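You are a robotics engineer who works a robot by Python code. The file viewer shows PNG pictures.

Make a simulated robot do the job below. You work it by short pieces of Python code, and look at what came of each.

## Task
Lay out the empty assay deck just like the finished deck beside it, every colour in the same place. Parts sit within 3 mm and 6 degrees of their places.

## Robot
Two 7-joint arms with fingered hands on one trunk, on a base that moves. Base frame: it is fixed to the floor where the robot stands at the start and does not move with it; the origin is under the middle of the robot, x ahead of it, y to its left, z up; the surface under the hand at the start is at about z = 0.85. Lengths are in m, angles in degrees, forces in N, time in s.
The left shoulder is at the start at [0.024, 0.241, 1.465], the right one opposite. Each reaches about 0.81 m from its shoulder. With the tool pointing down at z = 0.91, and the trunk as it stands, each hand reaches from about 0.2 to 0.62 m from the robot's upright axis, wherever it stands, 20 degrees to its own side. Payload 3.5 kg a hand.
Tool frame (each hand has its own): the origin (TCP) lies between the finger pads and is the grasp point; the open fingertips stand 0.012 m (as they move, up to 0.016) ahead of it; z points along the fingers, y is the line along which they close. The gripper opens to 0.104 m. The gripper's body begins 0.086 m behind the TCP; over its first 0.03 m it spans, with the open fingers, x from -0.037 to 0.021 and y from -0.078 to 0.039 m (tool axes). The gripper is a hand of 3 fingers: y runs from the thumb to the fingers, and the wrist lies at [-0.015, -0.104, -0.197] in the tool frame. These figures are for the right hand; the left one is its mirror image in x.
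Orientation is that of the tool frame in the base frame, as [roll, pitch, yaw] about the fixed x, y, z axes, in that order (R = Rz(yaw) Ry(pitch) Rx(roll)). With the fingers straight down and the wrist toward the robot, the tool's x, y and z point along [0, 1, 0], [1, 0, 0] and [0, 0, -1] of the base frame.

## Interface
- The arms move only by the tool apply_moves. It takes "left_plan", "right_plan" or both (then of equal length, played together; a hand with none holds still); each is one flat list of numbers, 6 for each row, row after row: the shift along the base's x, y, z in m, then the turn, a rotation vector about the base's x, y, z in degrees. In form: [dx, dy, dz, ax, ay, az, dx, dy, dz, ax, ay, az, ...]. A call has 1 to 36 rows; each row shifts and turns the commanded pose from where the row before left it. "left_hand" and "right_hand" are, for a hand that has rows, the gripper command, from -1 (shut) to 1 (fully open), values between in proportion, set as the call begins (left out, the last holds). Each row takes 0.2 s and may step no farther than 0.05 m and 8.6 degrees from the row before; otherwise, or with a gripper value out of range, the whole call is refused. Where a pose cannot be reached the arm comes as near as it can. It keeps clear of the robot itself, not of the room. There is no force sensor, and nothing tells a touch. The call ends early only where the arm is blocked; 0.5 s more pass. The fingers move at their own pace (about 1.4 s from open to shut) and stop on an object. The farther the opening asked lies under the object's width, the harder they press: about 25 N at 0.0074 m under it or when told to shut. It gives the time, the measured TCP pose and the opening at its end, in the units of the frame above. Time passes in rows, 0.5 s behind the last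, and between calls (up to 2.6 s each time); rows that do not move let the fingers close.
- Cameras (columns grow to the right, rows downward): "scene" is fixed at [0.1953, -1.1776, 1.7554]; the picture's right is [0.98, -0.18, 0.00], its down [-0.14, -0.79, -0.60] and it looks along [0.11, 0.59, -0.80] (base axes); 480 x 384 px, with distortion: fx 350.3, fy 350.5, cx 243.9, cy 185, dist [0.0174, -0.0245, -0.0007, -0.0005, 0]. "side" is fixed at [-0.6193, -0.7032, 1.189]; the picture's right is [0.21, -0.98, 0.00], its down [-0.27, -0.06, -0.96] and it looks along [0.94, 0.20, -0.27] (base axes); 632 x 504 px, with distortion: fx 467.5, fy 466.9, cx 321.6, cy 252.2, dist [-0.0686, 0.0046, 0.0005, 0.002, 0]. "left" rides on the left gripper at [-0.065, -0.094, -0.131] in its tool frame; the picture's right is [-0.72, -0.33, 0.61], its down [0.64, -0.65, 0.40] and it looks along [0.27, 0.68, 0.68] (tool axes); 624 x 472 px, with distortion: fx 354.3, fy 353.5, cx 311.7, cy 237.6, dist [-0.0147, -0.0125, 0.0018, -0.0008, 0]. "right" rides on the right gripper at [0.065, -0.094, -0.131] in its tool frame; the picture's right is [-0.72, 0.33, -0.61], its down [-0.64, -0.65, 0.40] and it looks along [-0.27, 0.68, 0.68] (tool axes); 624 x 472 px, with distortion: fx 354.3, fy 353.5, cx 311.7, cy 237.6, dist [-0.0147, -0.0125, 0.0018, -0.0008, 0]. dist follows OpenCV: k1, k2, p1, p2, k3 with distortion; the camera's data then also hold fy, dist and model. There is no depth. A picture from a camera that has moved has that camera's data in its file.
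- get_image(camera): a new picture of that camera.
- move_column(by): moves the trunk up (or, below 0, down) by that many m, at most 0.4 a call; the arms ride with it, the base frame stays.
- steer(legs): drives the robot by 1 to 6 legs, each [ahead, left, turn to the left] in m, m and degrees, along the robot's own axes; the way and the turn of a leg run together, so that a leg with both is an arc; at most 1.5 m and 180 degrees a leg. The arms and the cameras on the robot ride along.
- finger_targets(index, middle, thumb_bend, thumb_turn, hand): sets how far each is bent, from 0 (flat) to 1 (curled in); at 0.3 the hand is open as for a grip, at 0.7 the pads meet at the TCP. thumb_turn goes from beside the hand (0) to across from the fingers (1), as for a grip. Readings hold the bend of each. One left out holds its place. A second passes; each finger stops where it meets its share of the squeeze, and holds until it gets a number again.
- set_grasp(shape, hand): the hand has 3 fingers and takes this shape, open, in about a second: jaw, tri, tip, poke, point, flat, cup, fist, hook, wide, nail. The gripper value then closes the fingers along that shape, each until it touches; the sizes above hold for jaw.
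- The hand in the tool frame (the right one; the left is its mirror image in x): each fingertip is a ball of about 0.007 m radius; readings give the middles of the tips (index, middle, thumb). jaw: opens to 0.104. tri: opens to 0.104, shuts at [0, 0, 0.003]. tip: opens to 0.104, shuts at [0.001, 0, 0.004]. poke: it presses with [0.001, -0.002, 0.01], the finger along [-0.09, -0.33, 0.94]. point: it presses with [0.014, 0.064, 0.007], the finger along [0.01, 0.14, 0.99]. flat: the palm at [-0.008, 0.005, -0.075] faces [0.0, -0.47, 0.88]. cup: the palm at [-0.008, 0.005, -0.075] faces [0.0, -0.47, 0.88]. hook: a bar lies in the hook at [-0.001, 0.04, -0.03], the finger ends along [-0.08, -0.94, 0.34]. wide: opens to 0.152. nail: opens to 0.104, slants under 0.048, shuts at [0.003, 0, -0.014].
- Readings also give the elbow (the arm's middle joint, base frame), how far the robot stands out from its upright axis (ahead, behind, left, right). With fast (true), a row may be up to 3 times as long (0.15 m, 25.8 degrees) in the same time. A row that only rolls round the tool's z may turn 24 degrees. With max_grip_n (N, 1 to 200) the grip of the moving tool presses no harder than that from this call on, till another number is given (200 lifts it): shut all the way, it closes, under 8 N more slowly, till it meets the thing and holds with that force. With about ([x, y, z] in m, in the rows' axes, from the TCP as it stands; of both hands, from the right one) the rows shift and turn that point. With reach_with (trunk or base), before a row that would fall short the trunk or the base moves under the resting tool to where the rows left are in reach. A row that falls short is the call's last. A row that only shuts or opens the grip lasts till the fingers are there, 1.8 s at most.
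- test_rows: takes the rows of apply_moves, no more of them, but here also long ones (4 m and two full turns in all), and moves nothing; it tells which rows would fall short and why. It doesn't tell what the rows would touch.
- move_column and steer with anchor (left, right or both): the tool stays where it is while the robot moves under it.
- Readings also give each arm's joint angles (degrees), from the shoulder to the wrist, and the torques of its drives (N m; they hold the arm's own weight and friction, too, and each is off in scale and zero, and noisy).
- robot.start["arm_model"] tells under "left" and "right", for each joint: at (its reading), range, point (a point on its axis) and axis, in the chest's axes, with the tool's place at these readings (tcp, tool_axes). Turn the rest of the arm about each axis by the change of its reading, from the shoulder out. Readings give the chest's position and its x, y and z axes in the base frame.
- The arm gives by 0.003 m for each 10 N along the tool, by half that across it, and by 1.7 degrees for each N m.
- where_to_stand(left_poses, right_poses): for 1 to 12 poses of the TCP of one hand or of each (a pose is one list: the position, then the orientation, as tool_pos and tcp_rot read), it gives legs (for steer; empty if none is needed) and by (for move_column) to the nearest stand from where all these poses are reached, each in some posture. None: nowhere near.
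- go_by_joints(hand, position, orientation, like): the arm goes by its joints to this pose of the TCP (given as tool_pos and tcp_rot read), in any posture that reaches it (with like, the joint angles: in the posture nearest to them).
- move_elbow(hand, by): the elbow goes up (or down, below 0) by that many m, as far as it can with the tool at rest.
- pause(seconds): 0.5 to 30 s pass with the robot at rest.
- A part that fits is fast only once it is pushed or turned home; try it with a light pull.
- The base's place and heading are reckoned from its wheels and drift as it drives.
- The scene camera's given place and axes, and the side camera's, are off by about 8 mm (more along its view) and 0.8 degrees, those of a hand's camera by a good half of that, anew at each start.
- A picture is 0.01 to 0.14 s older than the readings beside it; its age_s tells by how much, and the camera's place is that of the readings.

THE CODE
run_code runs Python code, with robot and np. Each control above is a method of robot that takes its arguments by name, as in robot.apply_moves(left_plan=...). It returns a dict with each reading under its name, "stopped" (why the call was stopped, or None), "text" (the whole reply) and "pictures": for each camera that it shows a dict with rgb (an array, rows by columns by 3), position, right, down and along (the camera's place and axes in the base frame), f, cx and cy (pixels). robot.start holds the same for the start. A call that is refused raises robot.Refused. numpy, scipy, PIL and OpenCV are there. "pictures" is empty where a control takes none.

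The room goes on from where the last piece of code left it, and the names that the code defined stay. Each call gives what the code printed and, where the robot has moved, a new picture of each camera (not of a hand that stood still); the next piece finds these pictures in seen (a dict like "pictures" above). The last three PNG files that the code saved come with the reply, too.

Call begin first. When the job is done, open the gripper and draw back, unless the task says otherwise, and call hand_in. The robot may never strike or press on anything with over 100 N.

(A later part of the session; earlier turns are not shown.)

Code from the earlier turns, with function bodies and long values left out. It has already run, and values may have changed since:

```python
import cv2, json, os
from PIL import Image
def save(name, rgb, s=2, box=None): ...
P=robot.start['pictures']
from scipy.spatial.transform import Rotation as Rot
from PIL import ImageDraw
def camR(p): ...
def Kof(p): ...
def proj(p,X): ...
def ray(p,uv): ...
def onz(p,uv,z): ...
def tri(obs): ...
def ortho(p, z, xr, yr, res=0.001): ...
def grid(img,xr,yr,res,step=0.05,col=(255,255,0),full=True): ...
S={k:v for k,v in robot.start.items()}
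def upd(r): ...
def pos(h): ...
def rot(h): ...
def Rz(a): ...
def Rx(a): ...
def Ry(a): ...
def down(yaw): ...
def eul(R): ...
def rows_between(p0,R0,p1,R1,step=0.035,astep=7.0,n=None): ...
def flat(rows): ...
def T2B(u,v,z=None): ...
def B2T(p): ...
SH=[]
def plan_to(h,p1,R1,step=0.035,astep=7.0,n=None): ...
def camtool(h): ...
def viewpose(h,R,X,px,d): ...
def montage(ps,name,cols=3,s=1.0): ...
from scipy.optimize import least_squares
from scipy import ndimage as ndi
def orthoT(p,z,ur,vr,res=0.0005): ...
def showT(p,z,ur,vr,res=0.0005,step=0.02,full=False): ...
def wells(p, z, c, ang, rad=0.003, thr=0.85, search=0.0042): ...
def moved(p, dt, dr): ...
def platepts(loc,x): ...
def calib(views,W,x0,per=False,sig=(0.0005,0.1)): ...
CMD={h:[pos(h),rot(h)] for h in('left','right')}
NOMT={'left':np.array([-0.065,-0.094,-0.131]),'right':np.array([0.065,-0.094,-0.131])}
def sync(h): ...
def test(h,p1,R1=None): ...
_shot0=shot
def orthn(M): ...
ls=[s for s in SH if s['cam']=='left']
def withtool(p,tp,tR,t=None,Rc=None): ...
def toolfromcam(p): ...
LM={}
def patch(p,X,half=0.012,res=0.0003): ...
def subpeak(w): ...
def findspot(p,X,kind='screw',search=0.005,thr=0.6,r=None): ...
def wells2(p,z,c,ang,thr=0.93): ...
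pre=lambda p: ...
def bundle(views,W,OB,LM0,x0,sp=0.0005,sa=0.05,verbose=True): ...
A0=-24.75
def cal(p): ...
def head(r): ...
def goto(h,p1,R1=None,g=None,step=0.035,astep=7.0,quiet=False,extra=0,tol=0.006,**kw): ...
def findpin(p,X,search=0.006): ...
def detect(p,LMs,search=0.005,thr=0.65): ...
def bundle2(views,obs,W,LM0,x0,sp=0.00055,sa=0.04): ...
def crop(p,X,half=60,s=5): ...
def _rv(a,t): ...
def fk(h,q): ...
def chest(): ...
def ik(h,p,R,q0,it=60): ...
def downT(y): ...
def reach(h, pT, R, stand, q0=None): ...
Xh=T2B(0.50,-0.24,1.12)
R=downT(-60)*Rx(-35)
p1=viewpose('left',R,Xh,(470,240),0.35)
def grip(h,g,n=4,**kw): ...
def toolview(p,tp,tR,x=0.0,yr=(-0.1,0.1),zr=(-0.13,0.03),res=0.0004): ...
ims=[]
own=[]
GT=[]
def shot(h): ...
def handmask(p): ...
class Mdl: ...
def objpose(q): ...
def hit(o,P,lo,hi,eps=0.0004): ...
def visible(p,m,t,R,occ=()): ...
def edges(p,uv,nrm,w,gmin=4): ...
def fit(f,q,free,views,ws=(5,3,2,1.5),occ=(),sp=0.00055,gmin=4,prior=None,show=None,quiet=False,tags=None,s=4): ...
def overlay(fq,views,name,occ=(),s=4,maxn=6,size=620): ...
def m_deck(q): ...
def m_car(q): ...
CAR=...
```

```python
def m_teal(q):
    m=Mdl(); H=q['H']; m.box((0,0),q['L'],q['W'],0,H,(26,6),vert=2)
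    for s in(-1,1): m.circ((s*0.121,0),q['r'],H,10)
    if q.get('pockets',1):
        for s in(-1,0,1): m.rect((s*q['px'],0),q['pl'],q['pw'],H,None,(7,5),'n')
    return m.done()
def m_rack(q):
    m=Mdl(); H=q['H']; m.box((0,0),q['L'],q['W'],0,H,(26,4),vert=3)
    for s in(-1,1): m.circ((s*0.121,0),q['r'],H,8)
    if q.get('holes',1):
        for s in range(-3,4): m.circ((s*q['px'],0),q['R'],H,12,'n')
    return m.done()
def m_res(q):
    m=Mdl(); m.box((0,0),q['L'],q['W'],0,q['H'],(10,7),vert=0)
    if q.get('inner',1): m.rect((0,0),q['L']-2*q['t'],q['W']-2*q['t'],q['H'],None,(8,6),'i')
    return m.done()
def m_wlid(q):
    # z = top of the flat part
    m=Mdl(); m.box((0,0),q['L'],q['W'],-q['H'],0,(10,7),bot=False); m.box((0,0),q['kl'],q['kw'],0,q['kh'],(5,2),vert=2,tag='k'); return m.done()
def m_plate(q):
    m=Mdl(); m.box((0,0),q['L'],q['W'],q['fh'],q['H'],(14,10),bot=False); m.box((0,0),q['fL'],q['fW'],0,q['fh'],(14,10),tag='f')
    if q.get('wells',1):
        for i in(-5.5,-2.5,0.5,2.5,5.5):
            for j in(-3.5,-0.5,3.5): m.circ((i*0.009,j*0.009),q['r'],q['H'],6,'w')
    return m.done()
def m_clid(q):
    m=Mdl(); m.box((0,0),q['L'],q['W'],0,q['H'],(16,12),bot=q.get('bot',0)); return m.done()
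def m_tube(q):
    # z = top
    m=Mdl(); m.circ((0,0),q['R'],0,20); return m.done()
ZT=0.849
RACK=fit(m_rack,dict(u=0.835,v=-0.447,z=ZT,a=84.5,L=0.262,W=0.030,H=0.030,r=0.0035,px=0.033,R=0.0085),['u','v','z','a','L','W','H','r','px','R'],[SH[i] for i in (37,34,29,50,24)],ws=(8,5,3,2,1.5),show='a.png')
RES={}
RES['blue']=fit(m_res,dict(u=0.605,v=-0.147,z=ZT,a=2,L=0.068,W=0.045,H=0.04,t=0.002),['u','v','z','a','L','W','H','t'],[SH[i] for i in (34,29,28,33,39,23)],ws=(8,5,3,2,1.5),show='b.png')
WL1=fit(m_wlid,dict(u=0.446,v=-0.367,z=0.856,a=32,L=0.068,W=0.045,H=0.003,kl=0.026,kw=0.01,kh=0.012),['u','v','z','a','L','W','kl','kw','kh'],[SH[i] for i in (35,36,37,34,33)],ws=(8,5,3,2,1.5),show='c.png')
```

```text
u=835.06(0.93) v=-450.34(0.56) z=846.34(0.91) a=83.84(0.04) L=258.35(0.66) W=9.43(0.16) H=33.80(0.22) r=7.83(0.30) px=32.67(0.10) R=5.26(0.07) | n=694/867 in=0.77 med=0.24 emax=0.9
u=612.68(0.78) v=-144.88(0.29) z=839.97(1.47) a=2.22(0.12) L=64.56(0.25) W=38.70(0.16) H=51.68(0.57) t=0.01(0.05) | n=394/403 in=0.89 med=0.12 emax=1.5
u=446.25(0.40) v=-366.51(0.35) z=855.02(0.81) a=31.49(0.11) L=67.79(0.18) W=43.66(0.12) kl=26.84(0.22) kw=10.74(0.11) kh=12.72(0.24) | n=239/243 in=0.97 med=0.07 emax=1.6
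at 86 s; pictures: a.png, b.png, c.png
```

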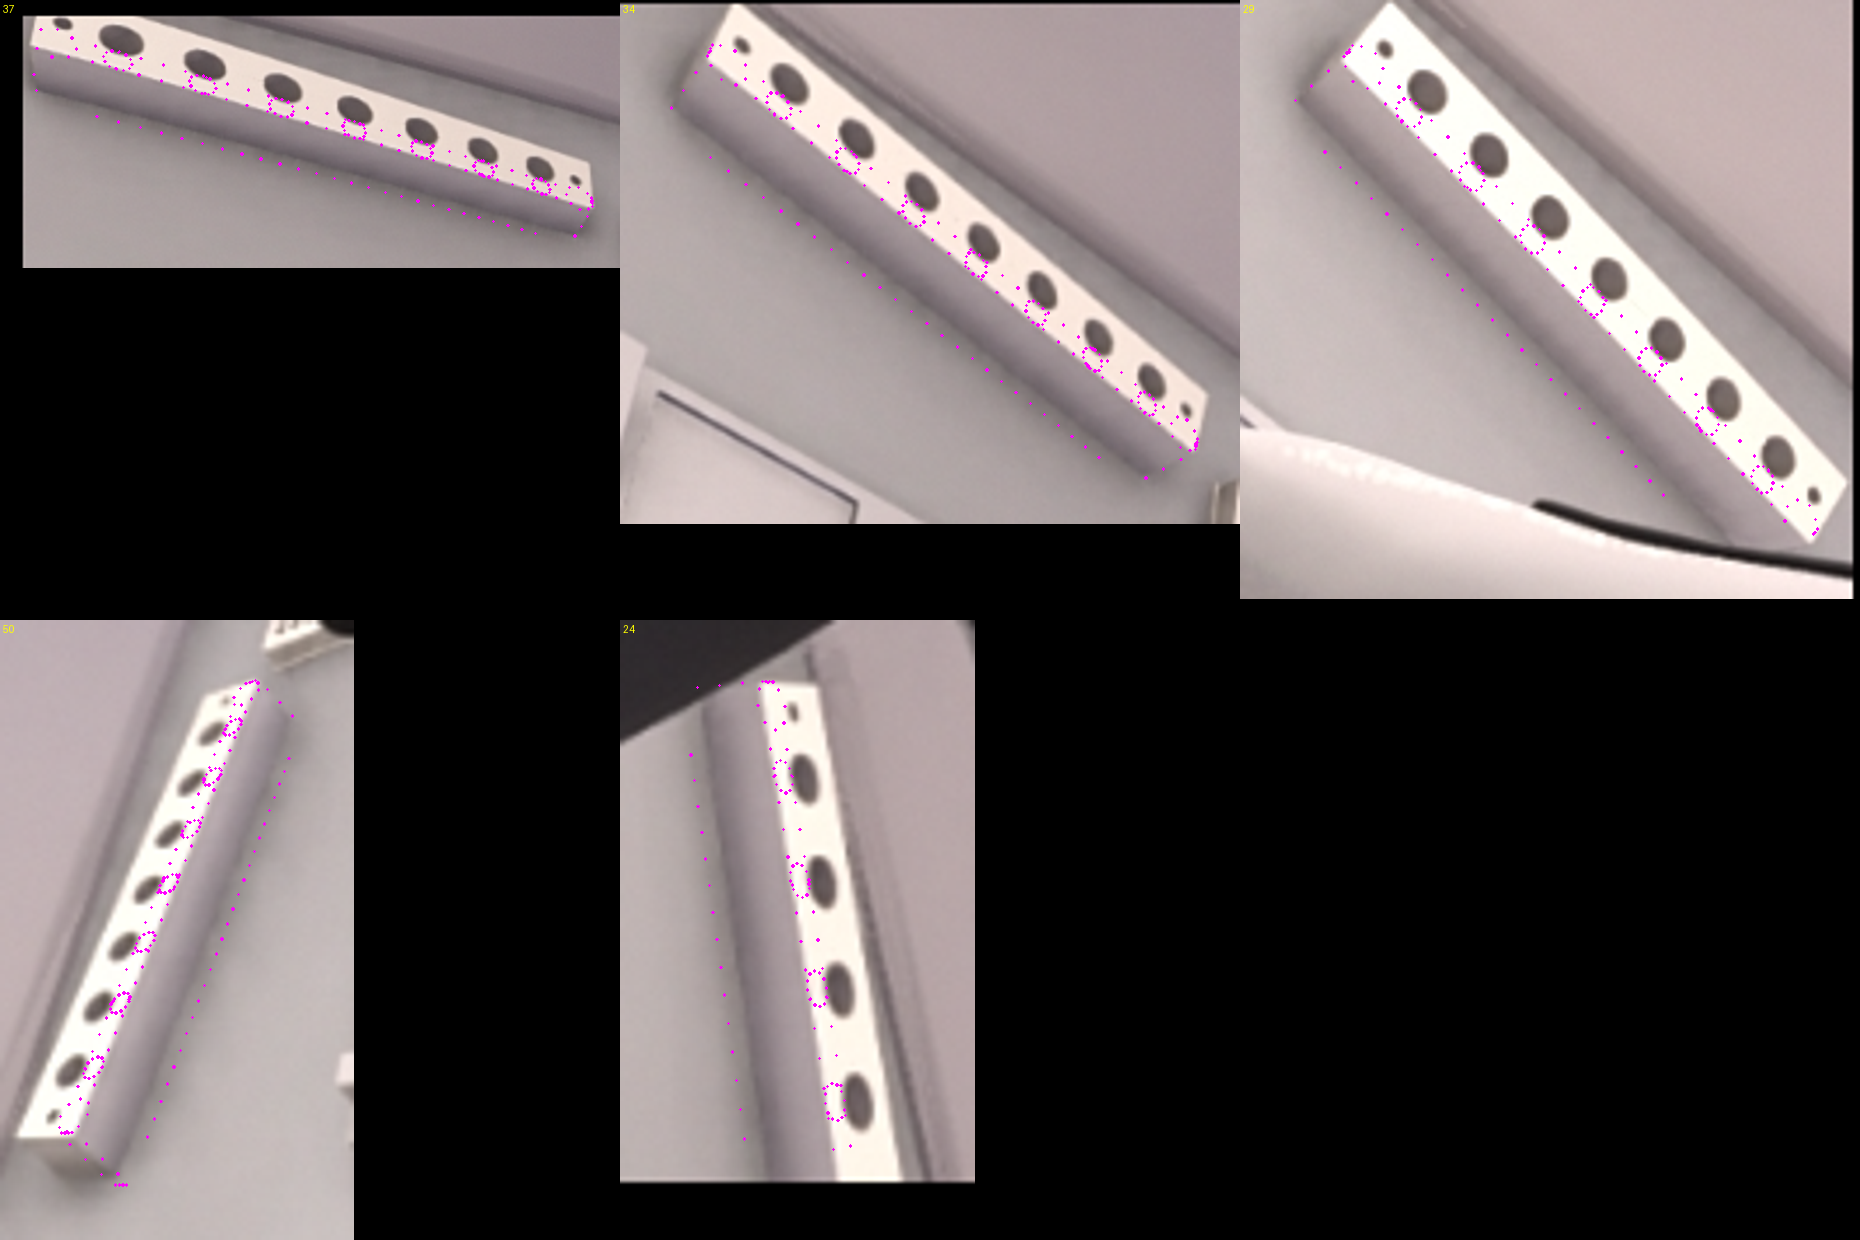

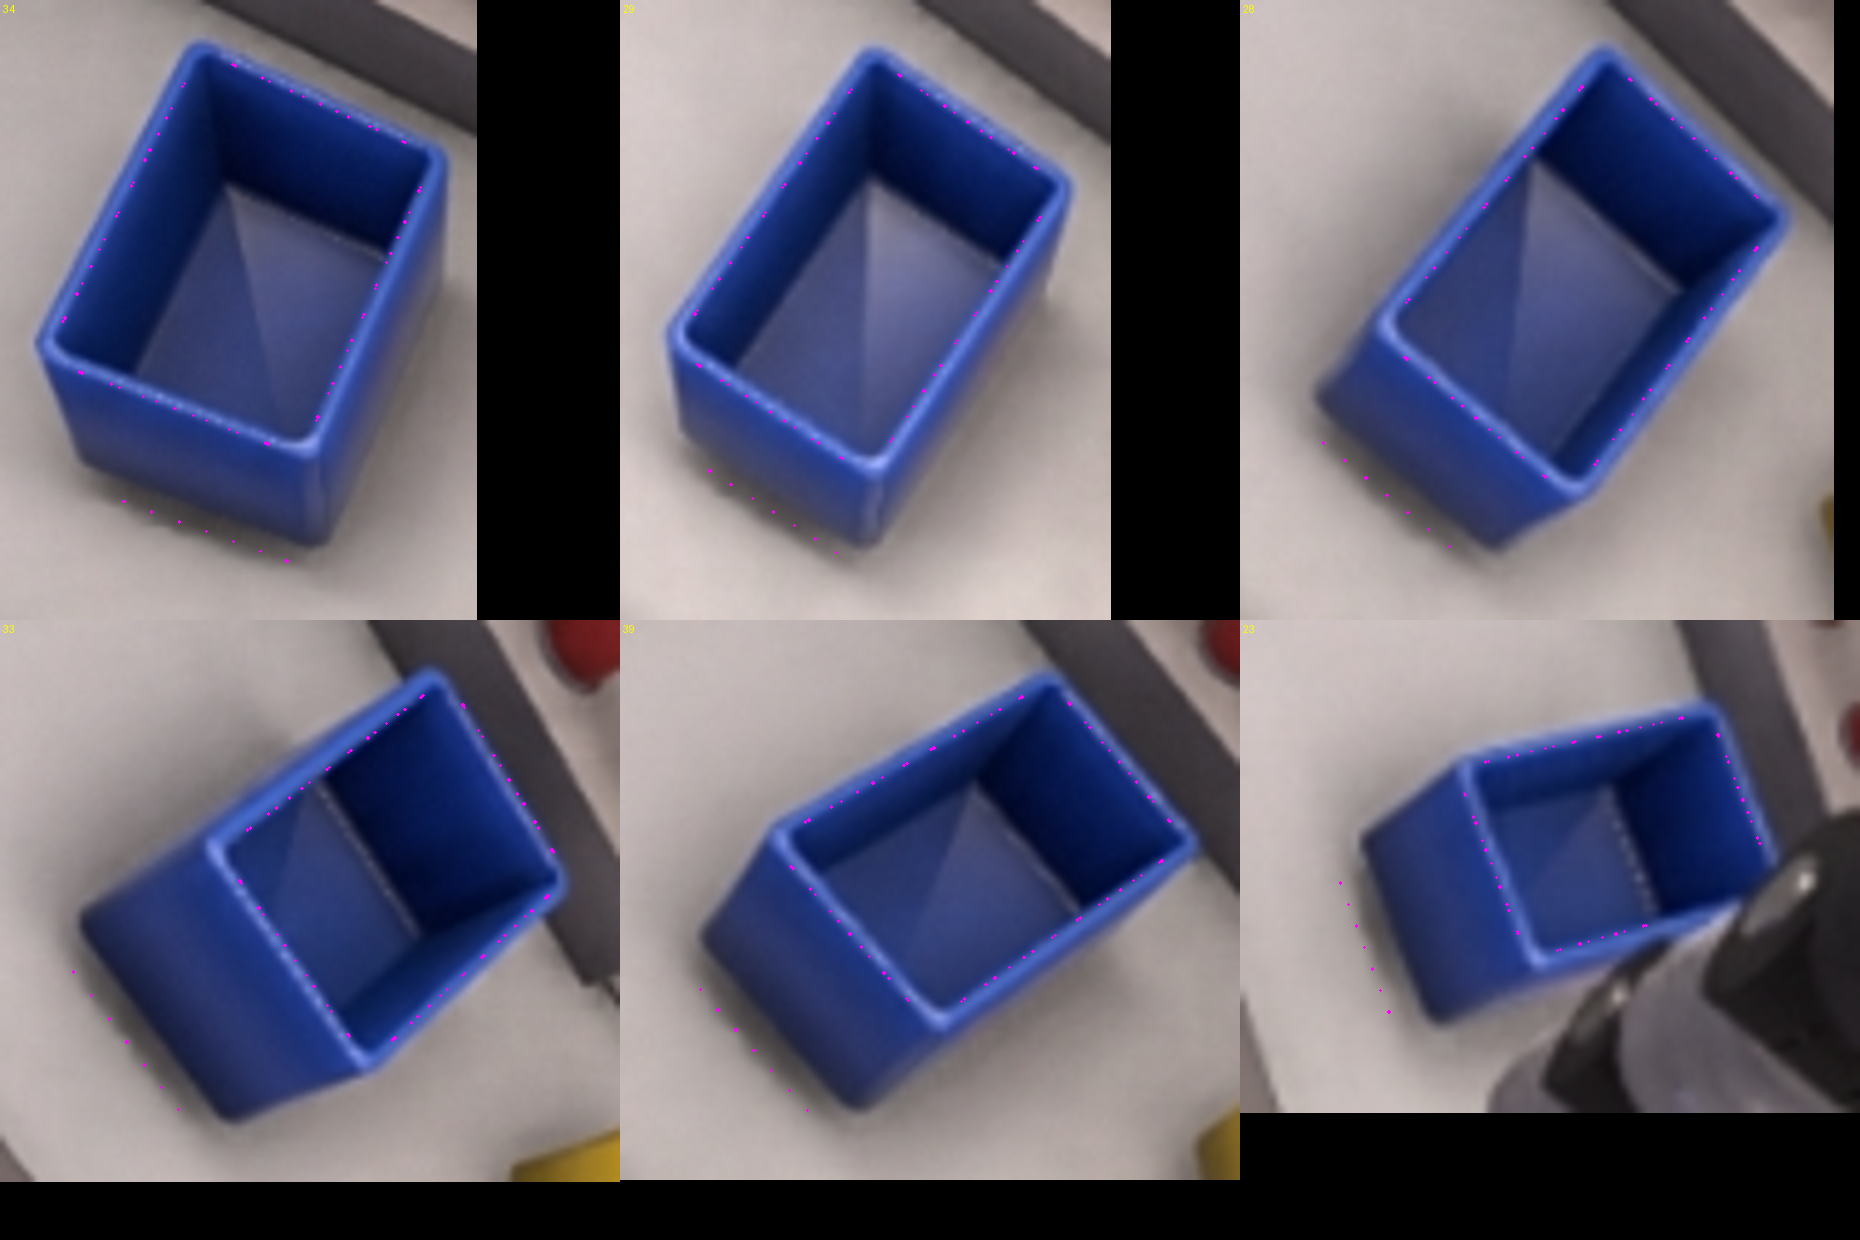

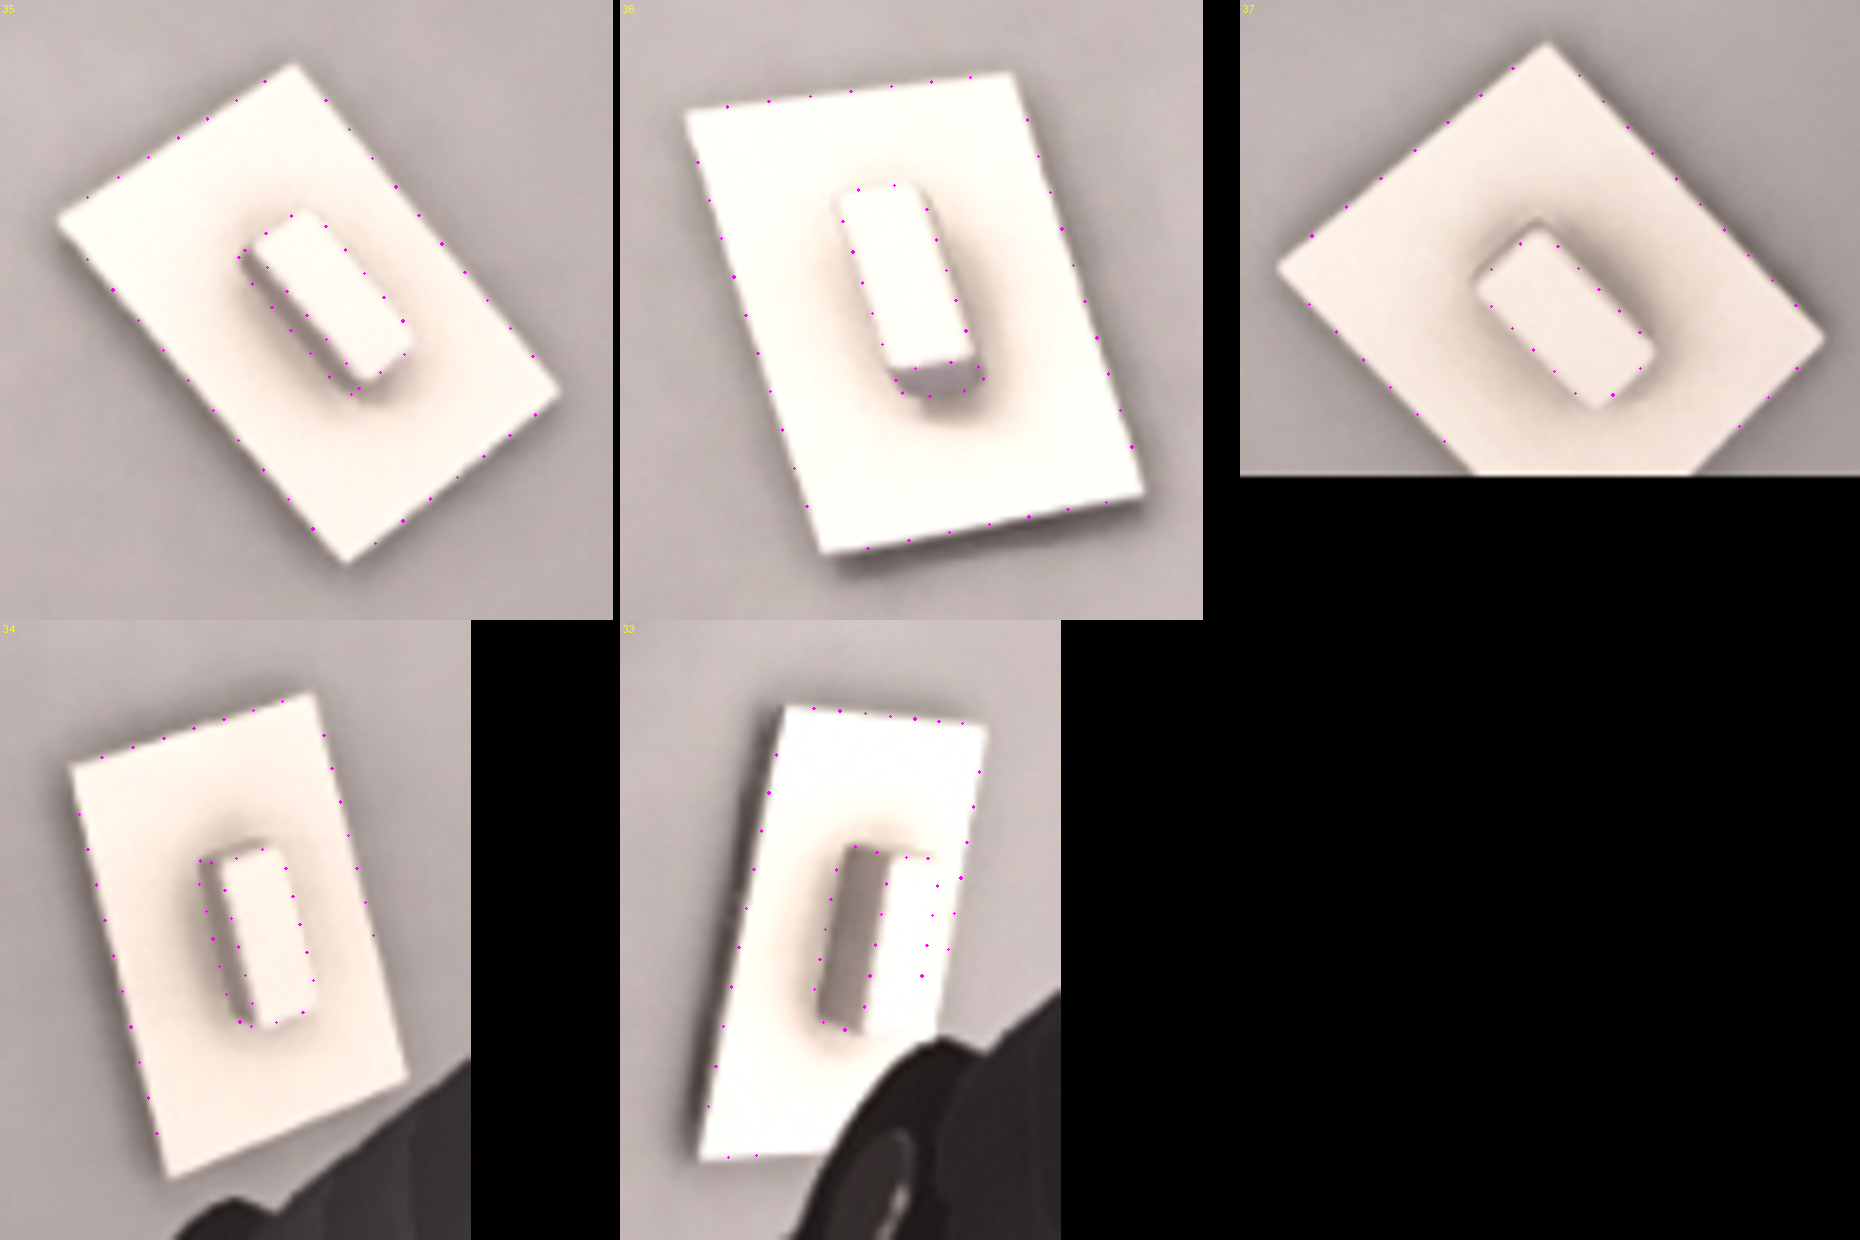

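```python
def gradimgs(p):
    if 'gx' not in p:
        im=cv2.GaussianBlur(np.asarray(p['rgb']).astype(np.float32),(0,0),1.0)
        p['gx']=cv2.Sobel(im,cv2.CV_32F,1,0,ksize=3)/8; p['gy']=cv2.Sobel(im,cv2.CV_32F,0,1,ksize=3)/8
    return p['gx'],p['gy']
def coarse(f,q,views,du=0.015,da=4,dz=0,step=0.001,astep=1.0,occ=(),tags=None,quiet=True):
    m=f(q); t,R=objpose(q); best=(-1,None); V=[]
    for p0 in views:
        p=cal(p0); p['mask']=handmask(p0); vis=visible(p,m,t,R,occ)
        if tags is not None: vis&=tags(m.tag)
        if vis.sum()>2: V.append((p,vis,gradimgs(p0)))
    o=np.arange(-du,du+1e-9,step); O=np.array([T2B(a,b,0) for a in o for b in o]); OT=np.array([(a,b) for a in o for b in o])
    for z in (np.arange(-dz,dz+1e-9,0.002) if dz else [0]):
      for a in (np.arange(-da,da+1e-9,astep) if da else [0]):
        qq=dict(q,a=q['a']+a,z=q['z']+z); t,R=objpose(qq); sc=np.zeros(len(O))
        for p,vis,(gx,gy) in V:
            W=t+R.apply(m.P[vis]); uv0=proj(p,W); tg=proj(p,W+1e-4*R.apply(m.T[vis]))-uv0; tg/=np.linalg.norm(tg,axis=1,keepdims=True)+1e-12
            uv=proj(p,W[None]+O[:,None]).astype(np.float32)
            g=cv2.remap(gx,uv[...,0],uv[...,1],cv2.INTER_LINEAR)*tg[None,:,1,None]-cv2.remap(gy,uv[...,0],uv[...,1],cv2.INTER_LINEAR)*tg[None,:,0,None]
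            sc+=np.sqrt(np.linalg.norm(g,axis=2)).sum(1)
        i=sc.argmax()
        if sc[i]>best[0]: best=(sc[i],dict(qq,u=q['u']+OT[i,0],v=q['v']+OT[i,1]))
    if not quiet: print('coarse',[round(best[1][k]-q[k],4) for k in 'uvza'])
    return best[1]
def locate(f,q,views,free='uva',du=0.015,da=4,astep=1.0,ws=(2.5,1.5,1.5),dz=0,**kw):
    q=coarse(f,q,views,du,da,dz=dz,astep=astep,occ=kw.get('occ',()),tags=kw.get('tags'))
    return fit(f,q,list(free),views,ws=ws,**kw)
vs=[SH[i] for i in (37,34,29,50,24)]
RACK=locate(m_rack,dict(u=0.845,v=-0.449,z=ZT,a=84,L=0.262,W=0.030,H=0.032,r=0.0033,px=0.033,R=0.0085),vs,['u','v','a','L','W','H','r','px','R'],da=1,show='a.png')
RES0=dict(z=ZT,L=0.068,W=0.043,H=0.0425,t=0.002)
RES['blue']=locate(m_res,dict(RES0,u=0.612,v=-0.145,a=2),[SH[i] for i in (34,29,28,33,39,23)],['u','v','a','L','W','H','t'],du=0.004,da=0,ws=(1.2,1,1))
RES['yellow']=locate(m_res,dict(RES0,u=0.635,v=-0.25,a=60),[SH[i] for i in (34,29,33,39,50,35)],['u','v','a','L','W','H','t'],du=0.015,da=6,astep=2,ws=(1.5,1,1),show='b.png')
fv=[SH[i] for i in (1,9,19,21,14,16,10,0,13)]
FDU,FDV=0.4027,0.277
q=fit(m_wlid,dict(WL1,u=FDU+0.079,v=0.327,z=0.912,a=0),['u','v','z','a','L','W','kl','kw','kh'],fv,ws=(6,4,2,1.5))
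q=fit(m_wlid,dict(q,u=FDU),['u','v','z','a'],fv,ws=(4,2,1.5))
q=fit(m_wlid,dict(q,u=FDU-0.079),['u','v','z','a'],fv,ws=(4,2,1.5)); FWL=q
FR=locate(m_rack,dict(RACK,u=FDU,v=0.407,z=0.861,a=0,holes=0),[SH[i] for i in (1,9,19,21)],['u','v','a','H','L','W'],du=0.002,da=0)
q=dict(u=FDU,v=0.407,z=0.935,a=0,R=0.008)
for k in(-3,-2,0,2,3):
    qq=locate(m_tube,dict(q,u=FDU+k*0.033),[SH[i] for i in (1,9,19,21)],['u','v','z','R'],du=0.002,da=0,dz=0.014)
FC=fit(m_car,dict(CAR,u=FDU,v=0.197,z=0.861,a=0,nests=0),['u','v','z','a','H'],fv)
FCL=locate(m_clid,dict(u=FDU-0.055,v=0.197,z=0.875,a=90,L=0.128,W=0.086,H=0.010),fv,['u','v','z','a','L','W'],du=0.001,da=0,show='c.png')
```

```text
u=851.26(0.38) v=-453.96(0.29) a=83.86(0.03) L=261.88(0.28) W=34.11(0.10) H=27.80(0.12) r=3.05(0.09) px=32.99(0.03) R=8.25(0.04) | n=850/860 in=0.99 med=0.10 emax=0.9
u=615.01(0.31) v=-144.56(0.25) a=2.11(0.10) L=67.50(0.12) W=43.39(0.08) H=40.48(0.19) t=2.38(0.05) | n=393/398 in=0.97 med=0.12 emax=0.8
u=636.98(0.30) v=-247.42(0.25) a=62.24(0.10) L=67.81(0.13) W=43.74(0.10) H=40.42(0.13) t=2.56(0.06) | n=396/416 in=0.98 med=0.10 emax=0.7
u=479.96(0.43) v=326.61(0.36) z=911.71(0.58) a=0.00(0.13) L=67.96(0.16) W=44.42(0.13) kl=26.30(0.19) kw=10.48(0.13) kh=13.00(0.14) | n=396/408 in=0.98 med=0.13 emax=2.1
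u=403.17(0.28) v=326.94(0.29) z=911.27(0.38) a=0.01(0.13) | n=367/379 in=0.97 med=0.14 emax=1.0
u=325.62(0.24) v=326.97(0.32) z=911.11(0.41) a=0.03(0.13) | n=270/284 in=0.96 med=0.15 emax=2.5
u=402.16(0.38) v=405.80(0.35) a=-0.01(0.03) H=30.34(0.23) L=261.56(0.36) W=33.47(0.09) | n=267/297 in=0.87 med=0.12 emax=1.7
u=303.13(0.81) v=405.26(1.01) z=937.26(4.51) R=8.67(0.15) | n=40/40 in=1.00 med=0.19 emax=0.1
u=336.25(1.19) v=405.85(0.98) z=935.09(4.26) R=8.46(0.13) | n=40/40 in=0.95 med=0.08 emax=0.0
u=402.59(0.42) v=406.34(0.52) z=932.01(0.79) R=8.56(0.06) | n=74/74 in=1.00 med=0.10 emax=0.9
u=468.19(0.54) v=406.21(0.51) z=932.27(0.79) R=8.56(0.07) | n=75/75 in=0.93 med=0.09 emax=1.0
u=501.06(0.60) v=406.30(0.51) z=932.11(0.78) R=8.55(0.07) | n=80/80 in=0.99 med=0.12 emax=0.9
u=403.00(0.22) v=197.11(0.23) z=872.73(0.34) a=0.02(0.02) H=-0.07(0.25) | n=932/939 in=0.93 med=0.17 emax=2.1
u=347.52(0.24) v=196.75(0.22) z=874.83(0.65) a=90.01(0.04) L=129.60(0.24) W=87.26(0.17) | n=433/441 in=0.96 med=0.12 emax=6.8
at 86 s; pictures: a.png, b.png, c.png
```

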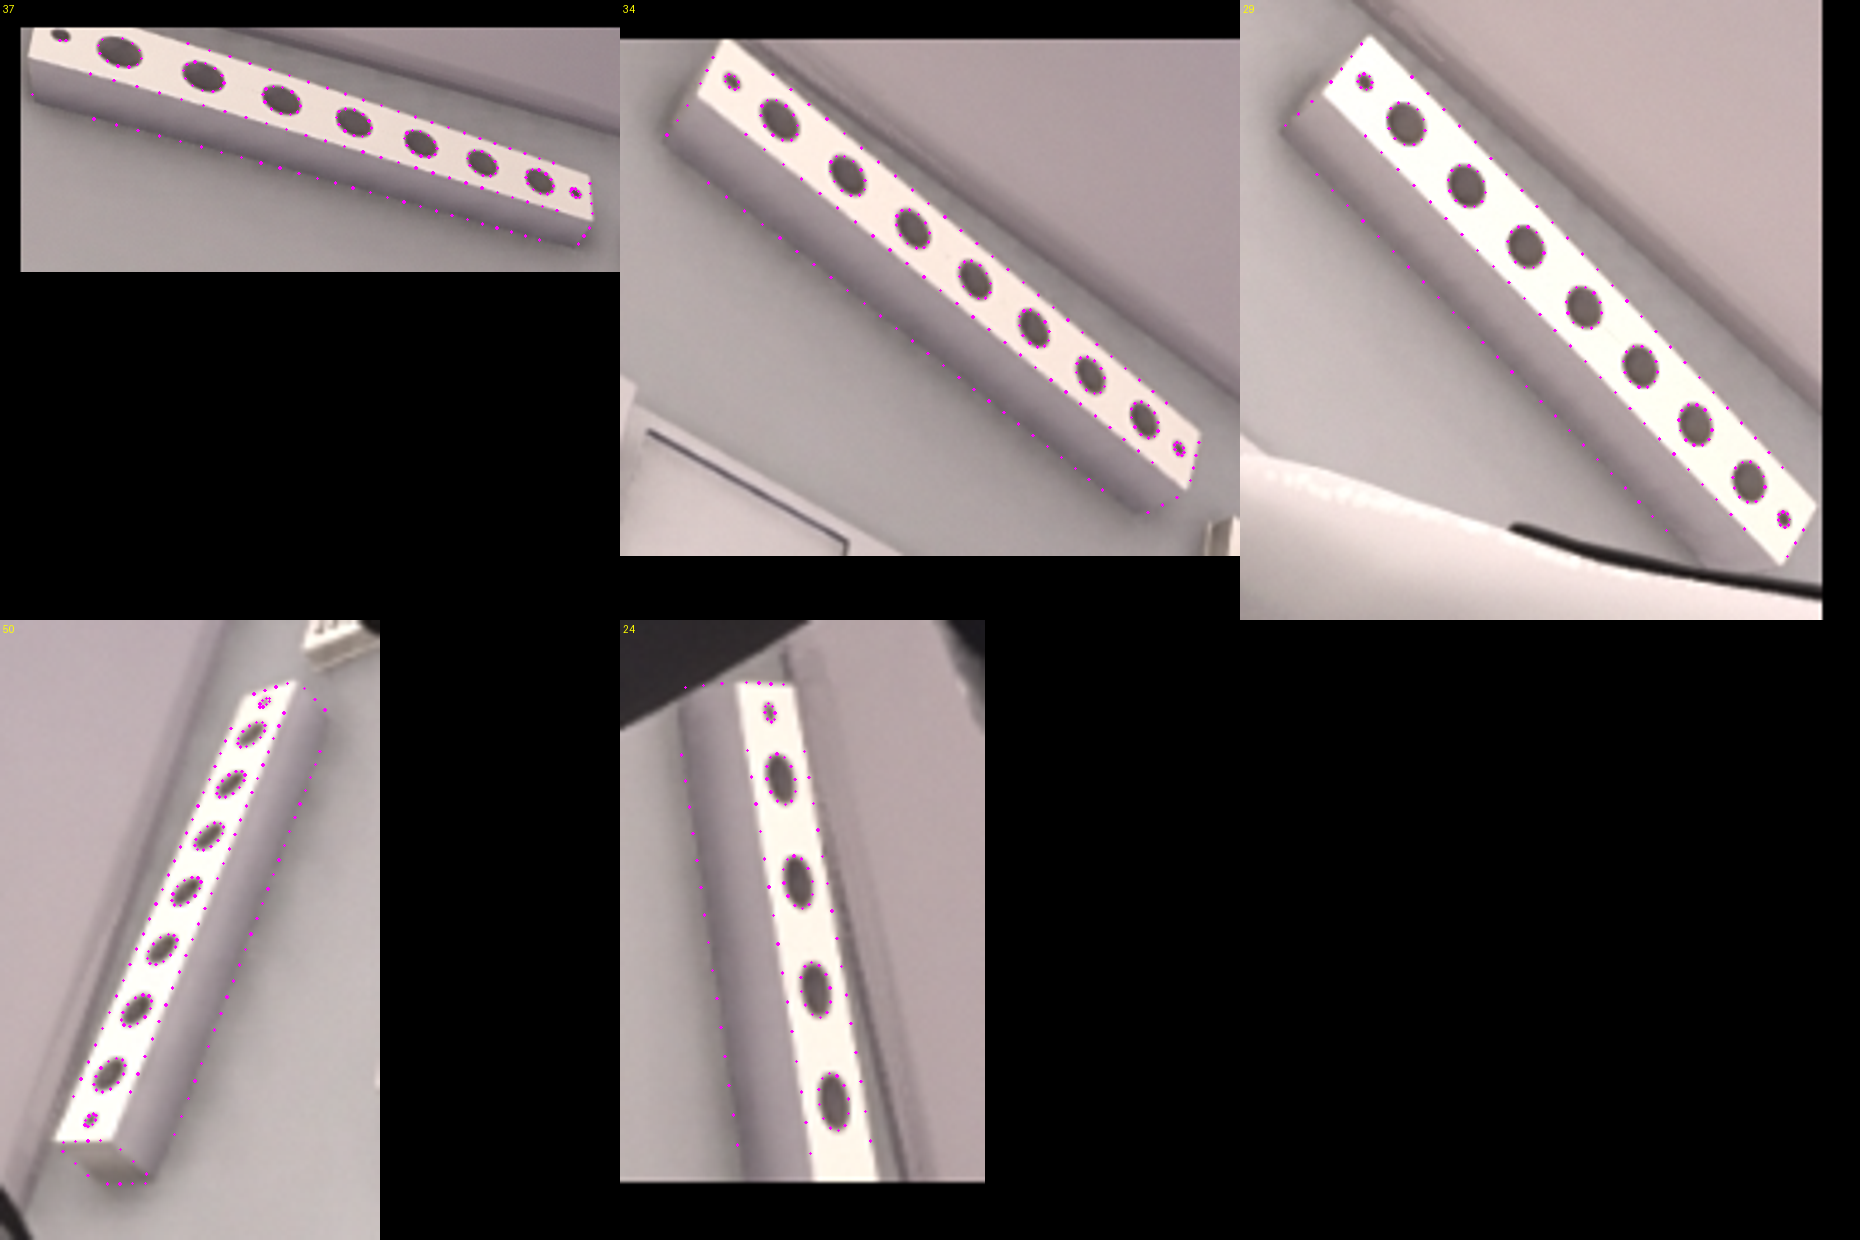

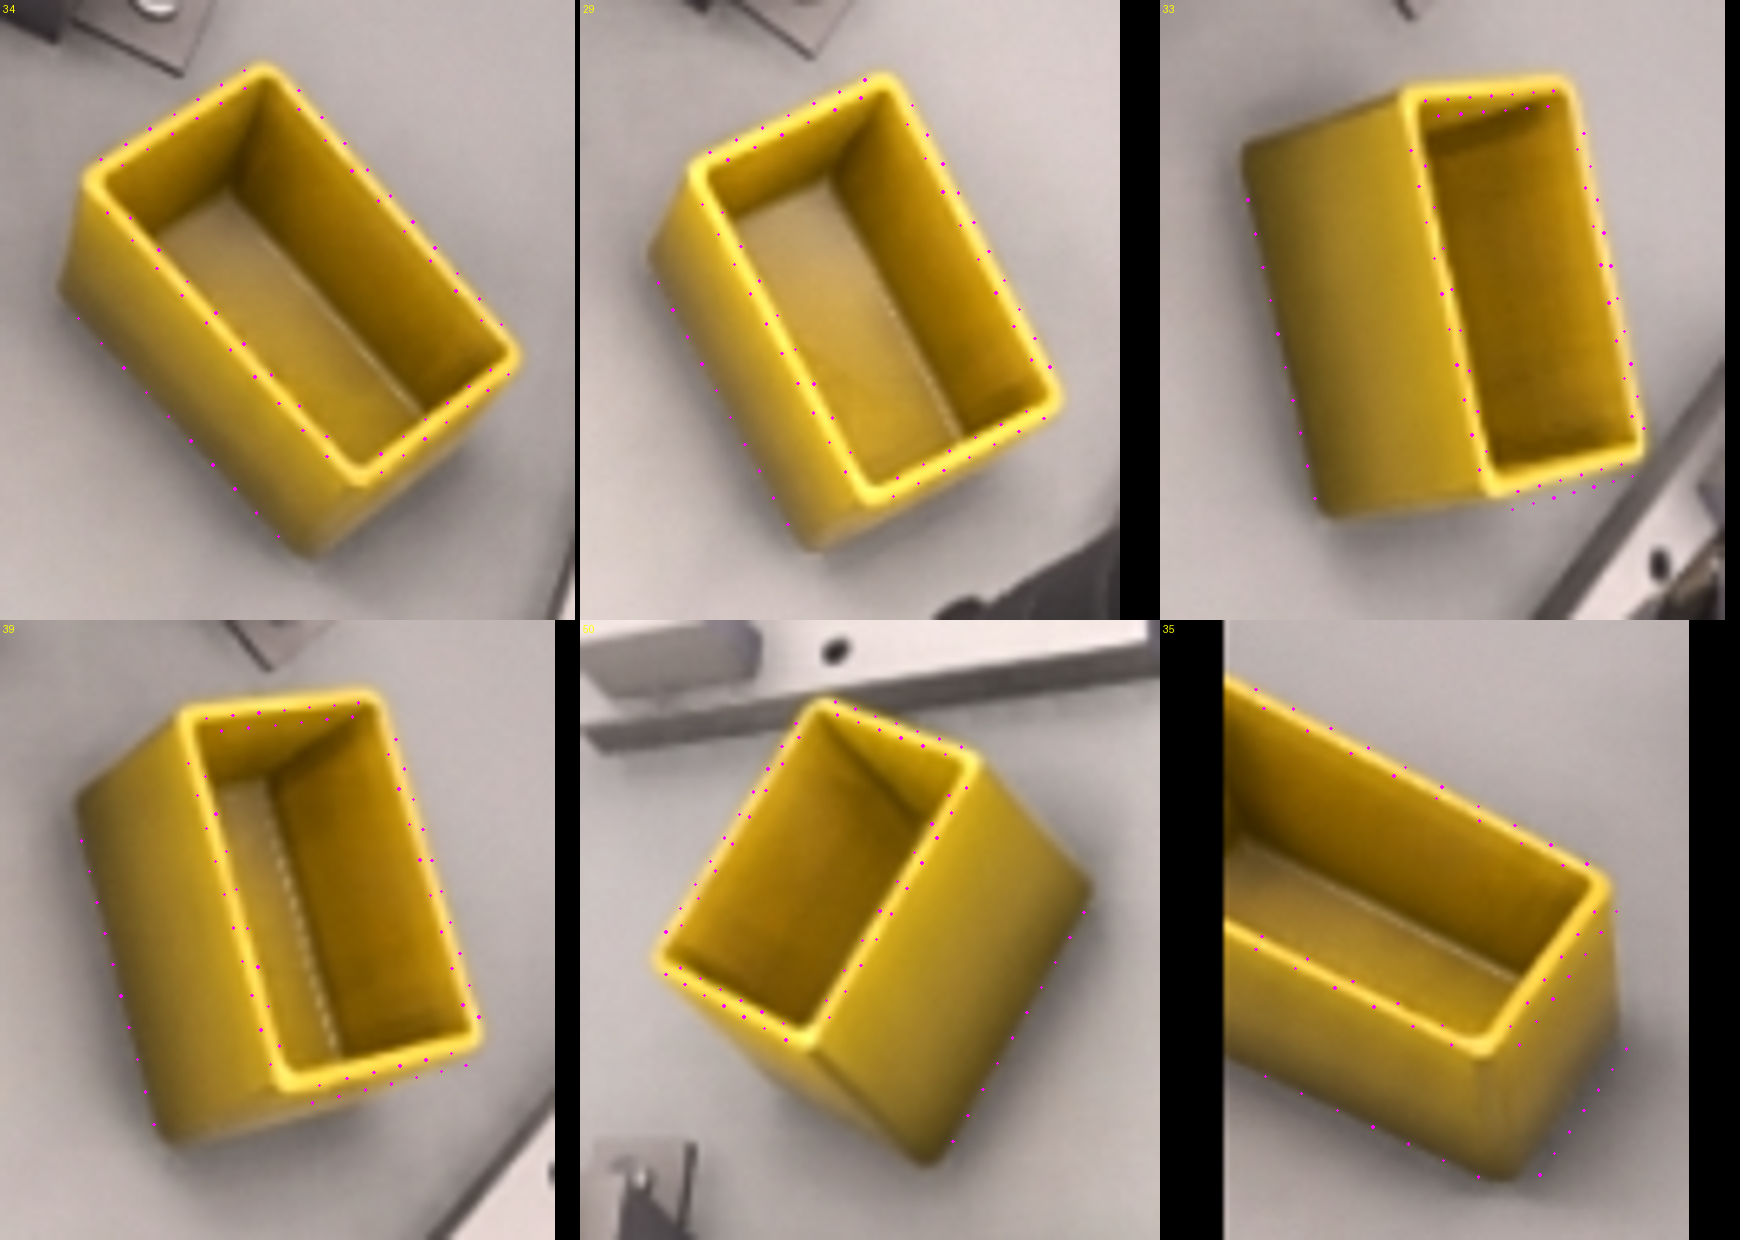

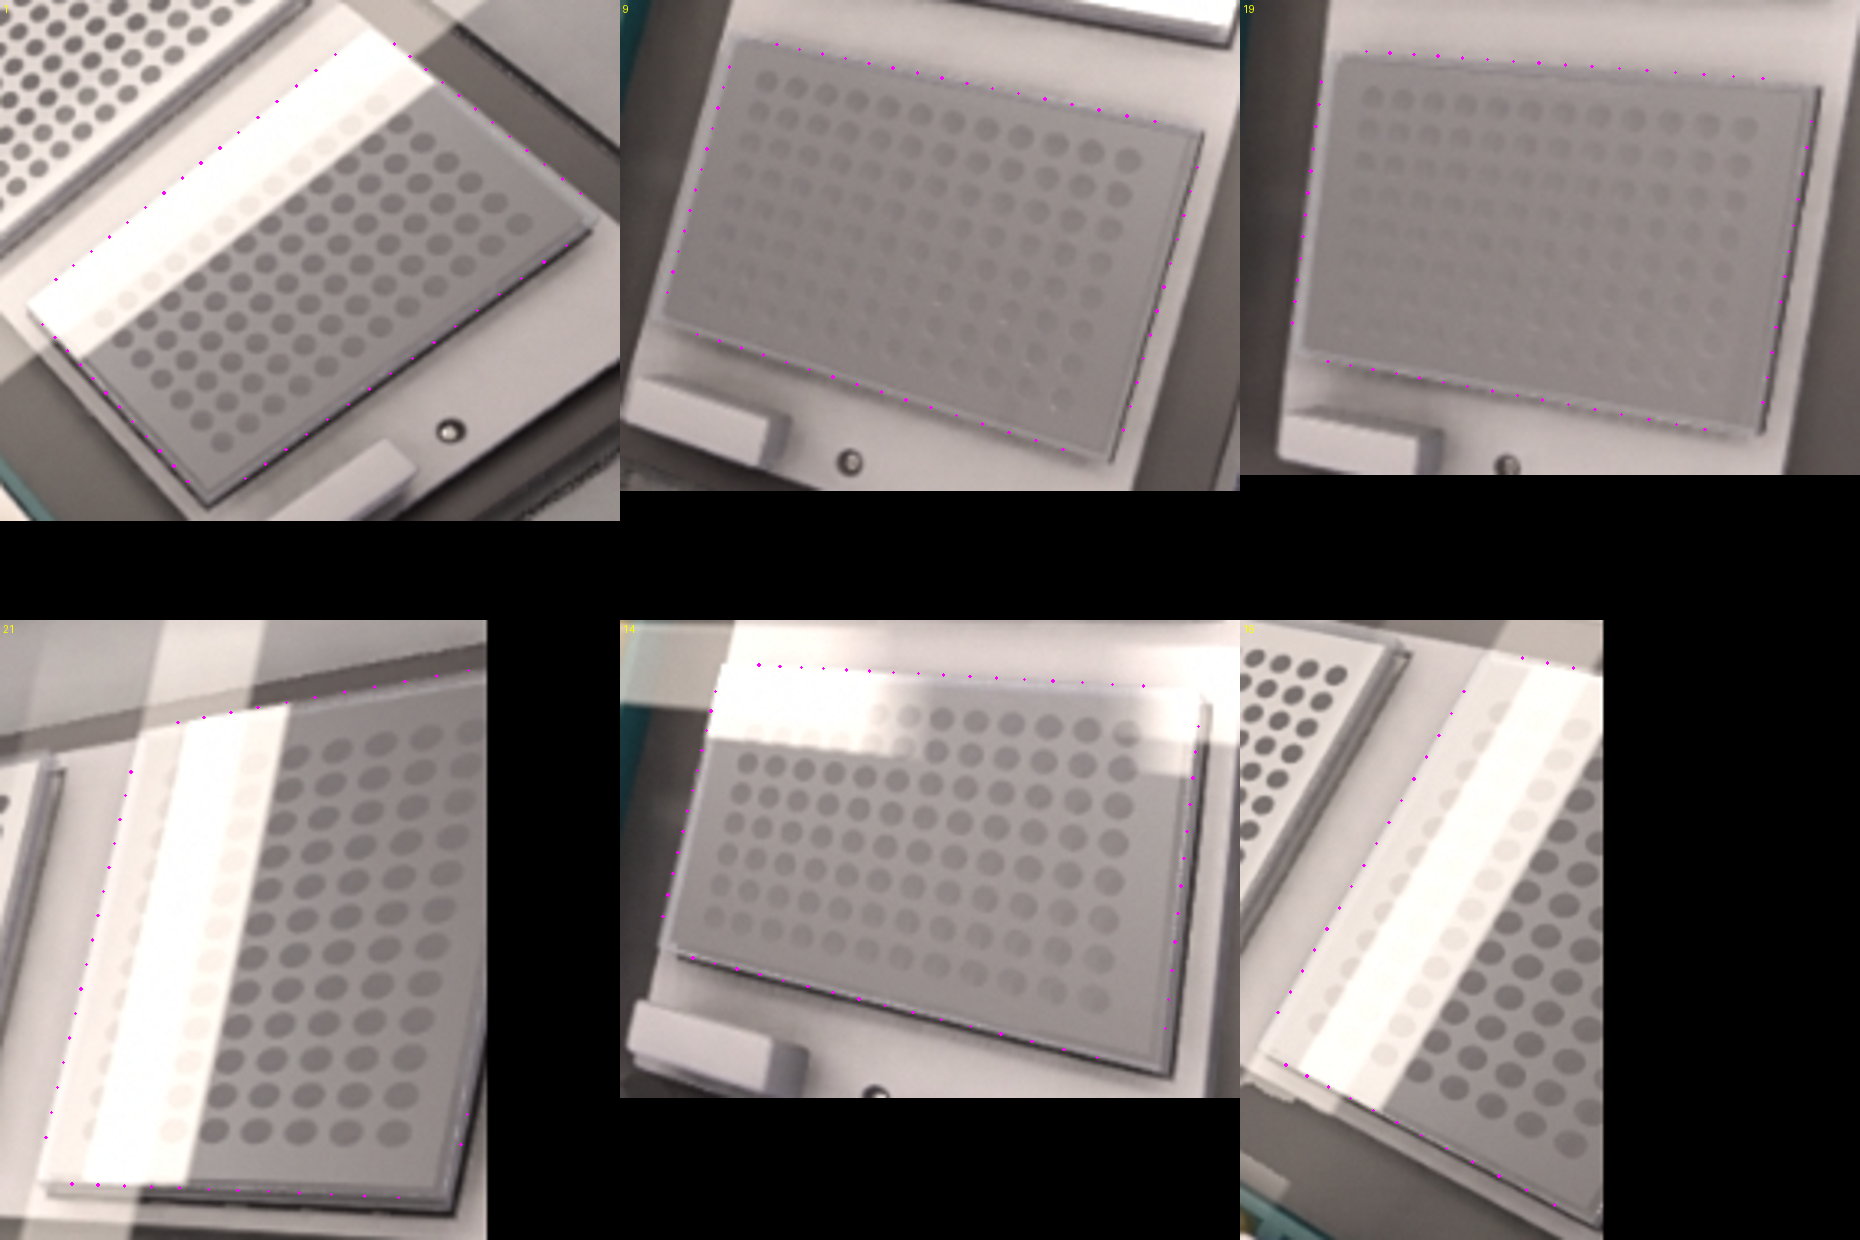

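```python
LMT={k:B2T(v) for k,v in LM.items()}
DU,DV,ZD=0.3928,-0.1232,0.861
for nm,(su,sv) in dict(eFL=(1,1),eFR=(1,-1),eNL=(-1,1),eNR=(-1,-1)).items(): LMT[nm]=np.array([DU+su*0.137,DV+sv*0.161,0.8627])
for i,dv in((1,0.130),(2,0.050),(3,-0.080)):
    LMT['pN%d'%i]=np.array([DU-0.121,DV+dv,0.8695]); LMT['pF%d'%i]=np.array([DU+0.121,DV+dv,0.8695])
for k in('sL','fFL','fNL','cFL'): LMT.pop(k)
OFF=np.zeros(2)
def T2B(u,v,z=None):
    a=np.radians(A0); p=[np.cos(a)*u-np.sin(a)*v+OFF[0],np.sin(a)*u+np.cos(a)*v+OFF[1]]
    return np.array(p if z is None else p+[z])
def dT(du,dv,dz=0.): return Rz(A0).apply([du,dv,dz])
def B2T(p):
    a=np.radians(A0); p=np.array(p,float); p[...,:2]-=OFF; q=p.copy()
    q[...,0]=np.cos(a)*p[...,0]+np.sin(a)*p[...,1]; q[...,1]=-np.sin(a)*p[...,0]+np.cos(a)*p[...,1]
    return q
def orthoT(p,z,ur,vr,res=0.0005):
    us=ur[1]-res*np.arange(int(round((ur[1]-ur[0])/res))); vs=vr[1]-res*np.arange(int(round((vr[1]-vr[0])/res)))
    U,V=np.meshgrid(us,vs,indexing='ij'); xy=T2B(U,V)
    uv=proj(p,np.stack([xy[0],xy[1],np.full_like(U,z)],-1)).astype(np.float32)
    return cv2.remap(np.asarray(p['rgb']),uv[...,0],uv[...,1],cv2.INTER_CUBIC)
def coarse(f,q,views,du=0.015,da=4,dz=0,step=0.001,astep=1.0,occ=(),tags=None,quiet=True):
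    m=f(q); t,R=objpose(q); best=(-1,None); V=[]
    for p0 in views:
        p=cal(p0); p['mask']=handmask(p0); vis=visible(p,m,t,R,occ)
        if tags is not None: vis&=tags(m.tag)
        if vis.sum()>2: V.append((p,vis,gradimgs(p0)))
    o=np.arange(-du,du+1e-9,step); OT=np.array([(a,b,0) for a in o for b in o]); O=Rz(A0).apply(OT)
    for z in (np.arange(-dz,dz+1e-9,0.002) if dz else [0]):
      for a in (np.arange(-da,da+1e-9,astep) if da else [0]):
        qq=dict(q,a=q['a']+a,z=q['z']+z); t,R=objpose(qq); sc=np.zeros(len(O))
        for p,vis,(gx,gy) in V:
            W=t+R.apply(m.P[vis]); uv0=proj(p,W); tg=proj(p,W+1e-4*R.apply(m.T[vis]))-uv0; tg/=np.linalg.norm(tg,axis=1,keepdims=True)+1e-12
            uv=proj(p,W[None]+O[:,None]).astype(np.float32)
            g=cv2.remap(gx,uv[...,0],uv[...,1],cv2.INTER_LINEAR)*tg[None,:,1,None]-cv2.remap(gy,uv[...,0],uv[...,1],cv2.INTER_LINEAR)*tg[None,:,0,None]
            sc+=np.sqrt(np.linalg.norm(g,axis=2)).sum(1)
        i=sc.argmax()
        if sc[i]>best[0]: best=(sc[i],dict(qq,u=q['u']+OT[i,0],v=q['v']+OT[i,1]))
    if not quiet: print('coarse',[round(best[1][k]-q[k],4) for k in 'uvza'])
    return best[1]
rs=[s for s in SH if s['cam']=='right']
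tR_=np.mean([s['tR'].inv().apply(s['position']-s['tp']) for s in rs[:16]],0); print('right cam in tool',tR_, 'base-frame bias',np.mean([s['tp']-toolfromcam(s)[0] for s in rs[:16]],0),np.mean([s['tp']-toolfromcam(s)[0] for s in ls],0))
def score(h,poses,st):
    out=[]
    for pT,y in poses:
        b=reach(h,pT,downT(y),st); out.append(min(b[3],b[1][3]-20)-b[2]*5000)
    return np.round(out)
PB=[((0.393,0.007,0.88),90),((0.294,0.007,0.97),90),((0.492,0.007,0.92),90),((0.316,-0.073,0.9),90),((0.47,-0.073,0.9),90),((0.338,-0.203,0.88),0),((0.448,-0.203,0.88),0),((0.695,0.05,0.91),0),((0.695,-0.17,0.91),0),((0.615,-0.145,0.88),90),((0.637,-0.247,0.88),-28)]
for st in [(0.0,0.0,20,-0.15),(0.0,0.05,20,-0.15),(0.0,0.1,30,-0.15),(0.02,0.1,20,-0.2),(0.0,0.05,30,-0.1),(0.0,0.1,10,-0.2)]:
    print(st,score('right',PB,st))
PT=[((0.483,-0.715,0.87),90),((0.483,-0.715,1.0),90),((0.483,-0.715,0.87),-90),((0.483,-0.715,1.0),-90)]
for st in [(0.0,-0.5,0,-0.15),(0.0,-0.6,20,-0.15),(0.0,-0.35,-20,-0.15),(0.0,-0.35,0,-0.15)]:
    print(st,score('right',PT,st))
print('sign',[np.round(B2T(tri([(cal(SH[37]),a),(cal(SH[50]),b)])[0]),3) for a,b in [((493,27),(424,124)),((587,84),(402,167))]])
print('leg',B2T(tri([(P['side'],(1385/3,150+840/3)),(P['scene'],(90+175/4,1295/4))])[0]))
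```

```text
right cam in tool [ 0.06504808 -0.09370193 -0.1314536 ] base-frame bias [-8.46564470e-04 -3.60705607e-06 -3.35578802e-04] [-0.0006121  -0.00052335  0.00122948]
(0.0, 0.0, 20, -0.15) [ 41.  11.  59.  19.  52.   8.  24. -35.  39.   1.  54.]
code21:20: RuntimeWarning: divide by zero encountered in scalar divide
  dq=Ji@e+(np.eye(7)-Ji@J)@g; dq*=min(1,0.3/np.abs(dq).max())
(0.0, 0.05, 20, -0.15) [ 38.   7.  56.  18.  51.   9.  25.  16.  40. -17.  54.]
(0.0, 0.1, 30, -0.15) [  29. -126.   45.   15.   44.   11.   23.   47.   51.   18.   61.]
(0.02, 0.1, 20, -0.2) [  25. -226.   43.    9.   41.    1.   16.   46.   53.   25.   59.]
(0.0, 0.05, 30, -0.1) [39.  7. 53. 22. 51. 17. 29. 29. 44.  4. 54.]
(0.0, 0.1, 10, -0.2) [  38.    7.   59.   19.   56.    7.   26.    7.   27. -120.   46.]
(0.0, -0.5, 0, -0.15) [33. 52. 15. 15.]
(0.0, -0.6, 20, -0.15) [ 59.  43.   8. -19.]
(0.0, -0.35, -20, -0.15) [-302. -143.  -22.   22.]
(0.0, -0.35, 0, -0.15) [-16.  34.  23.  17.]
sign [array([ 0.542, -0.425,  1.209]), array([0.334, 0.091, 1.302])]
leg [ 0.30176117 -0.75759032  0.75872309]
at 86 s; pictures: none, as the robot has not moved
```

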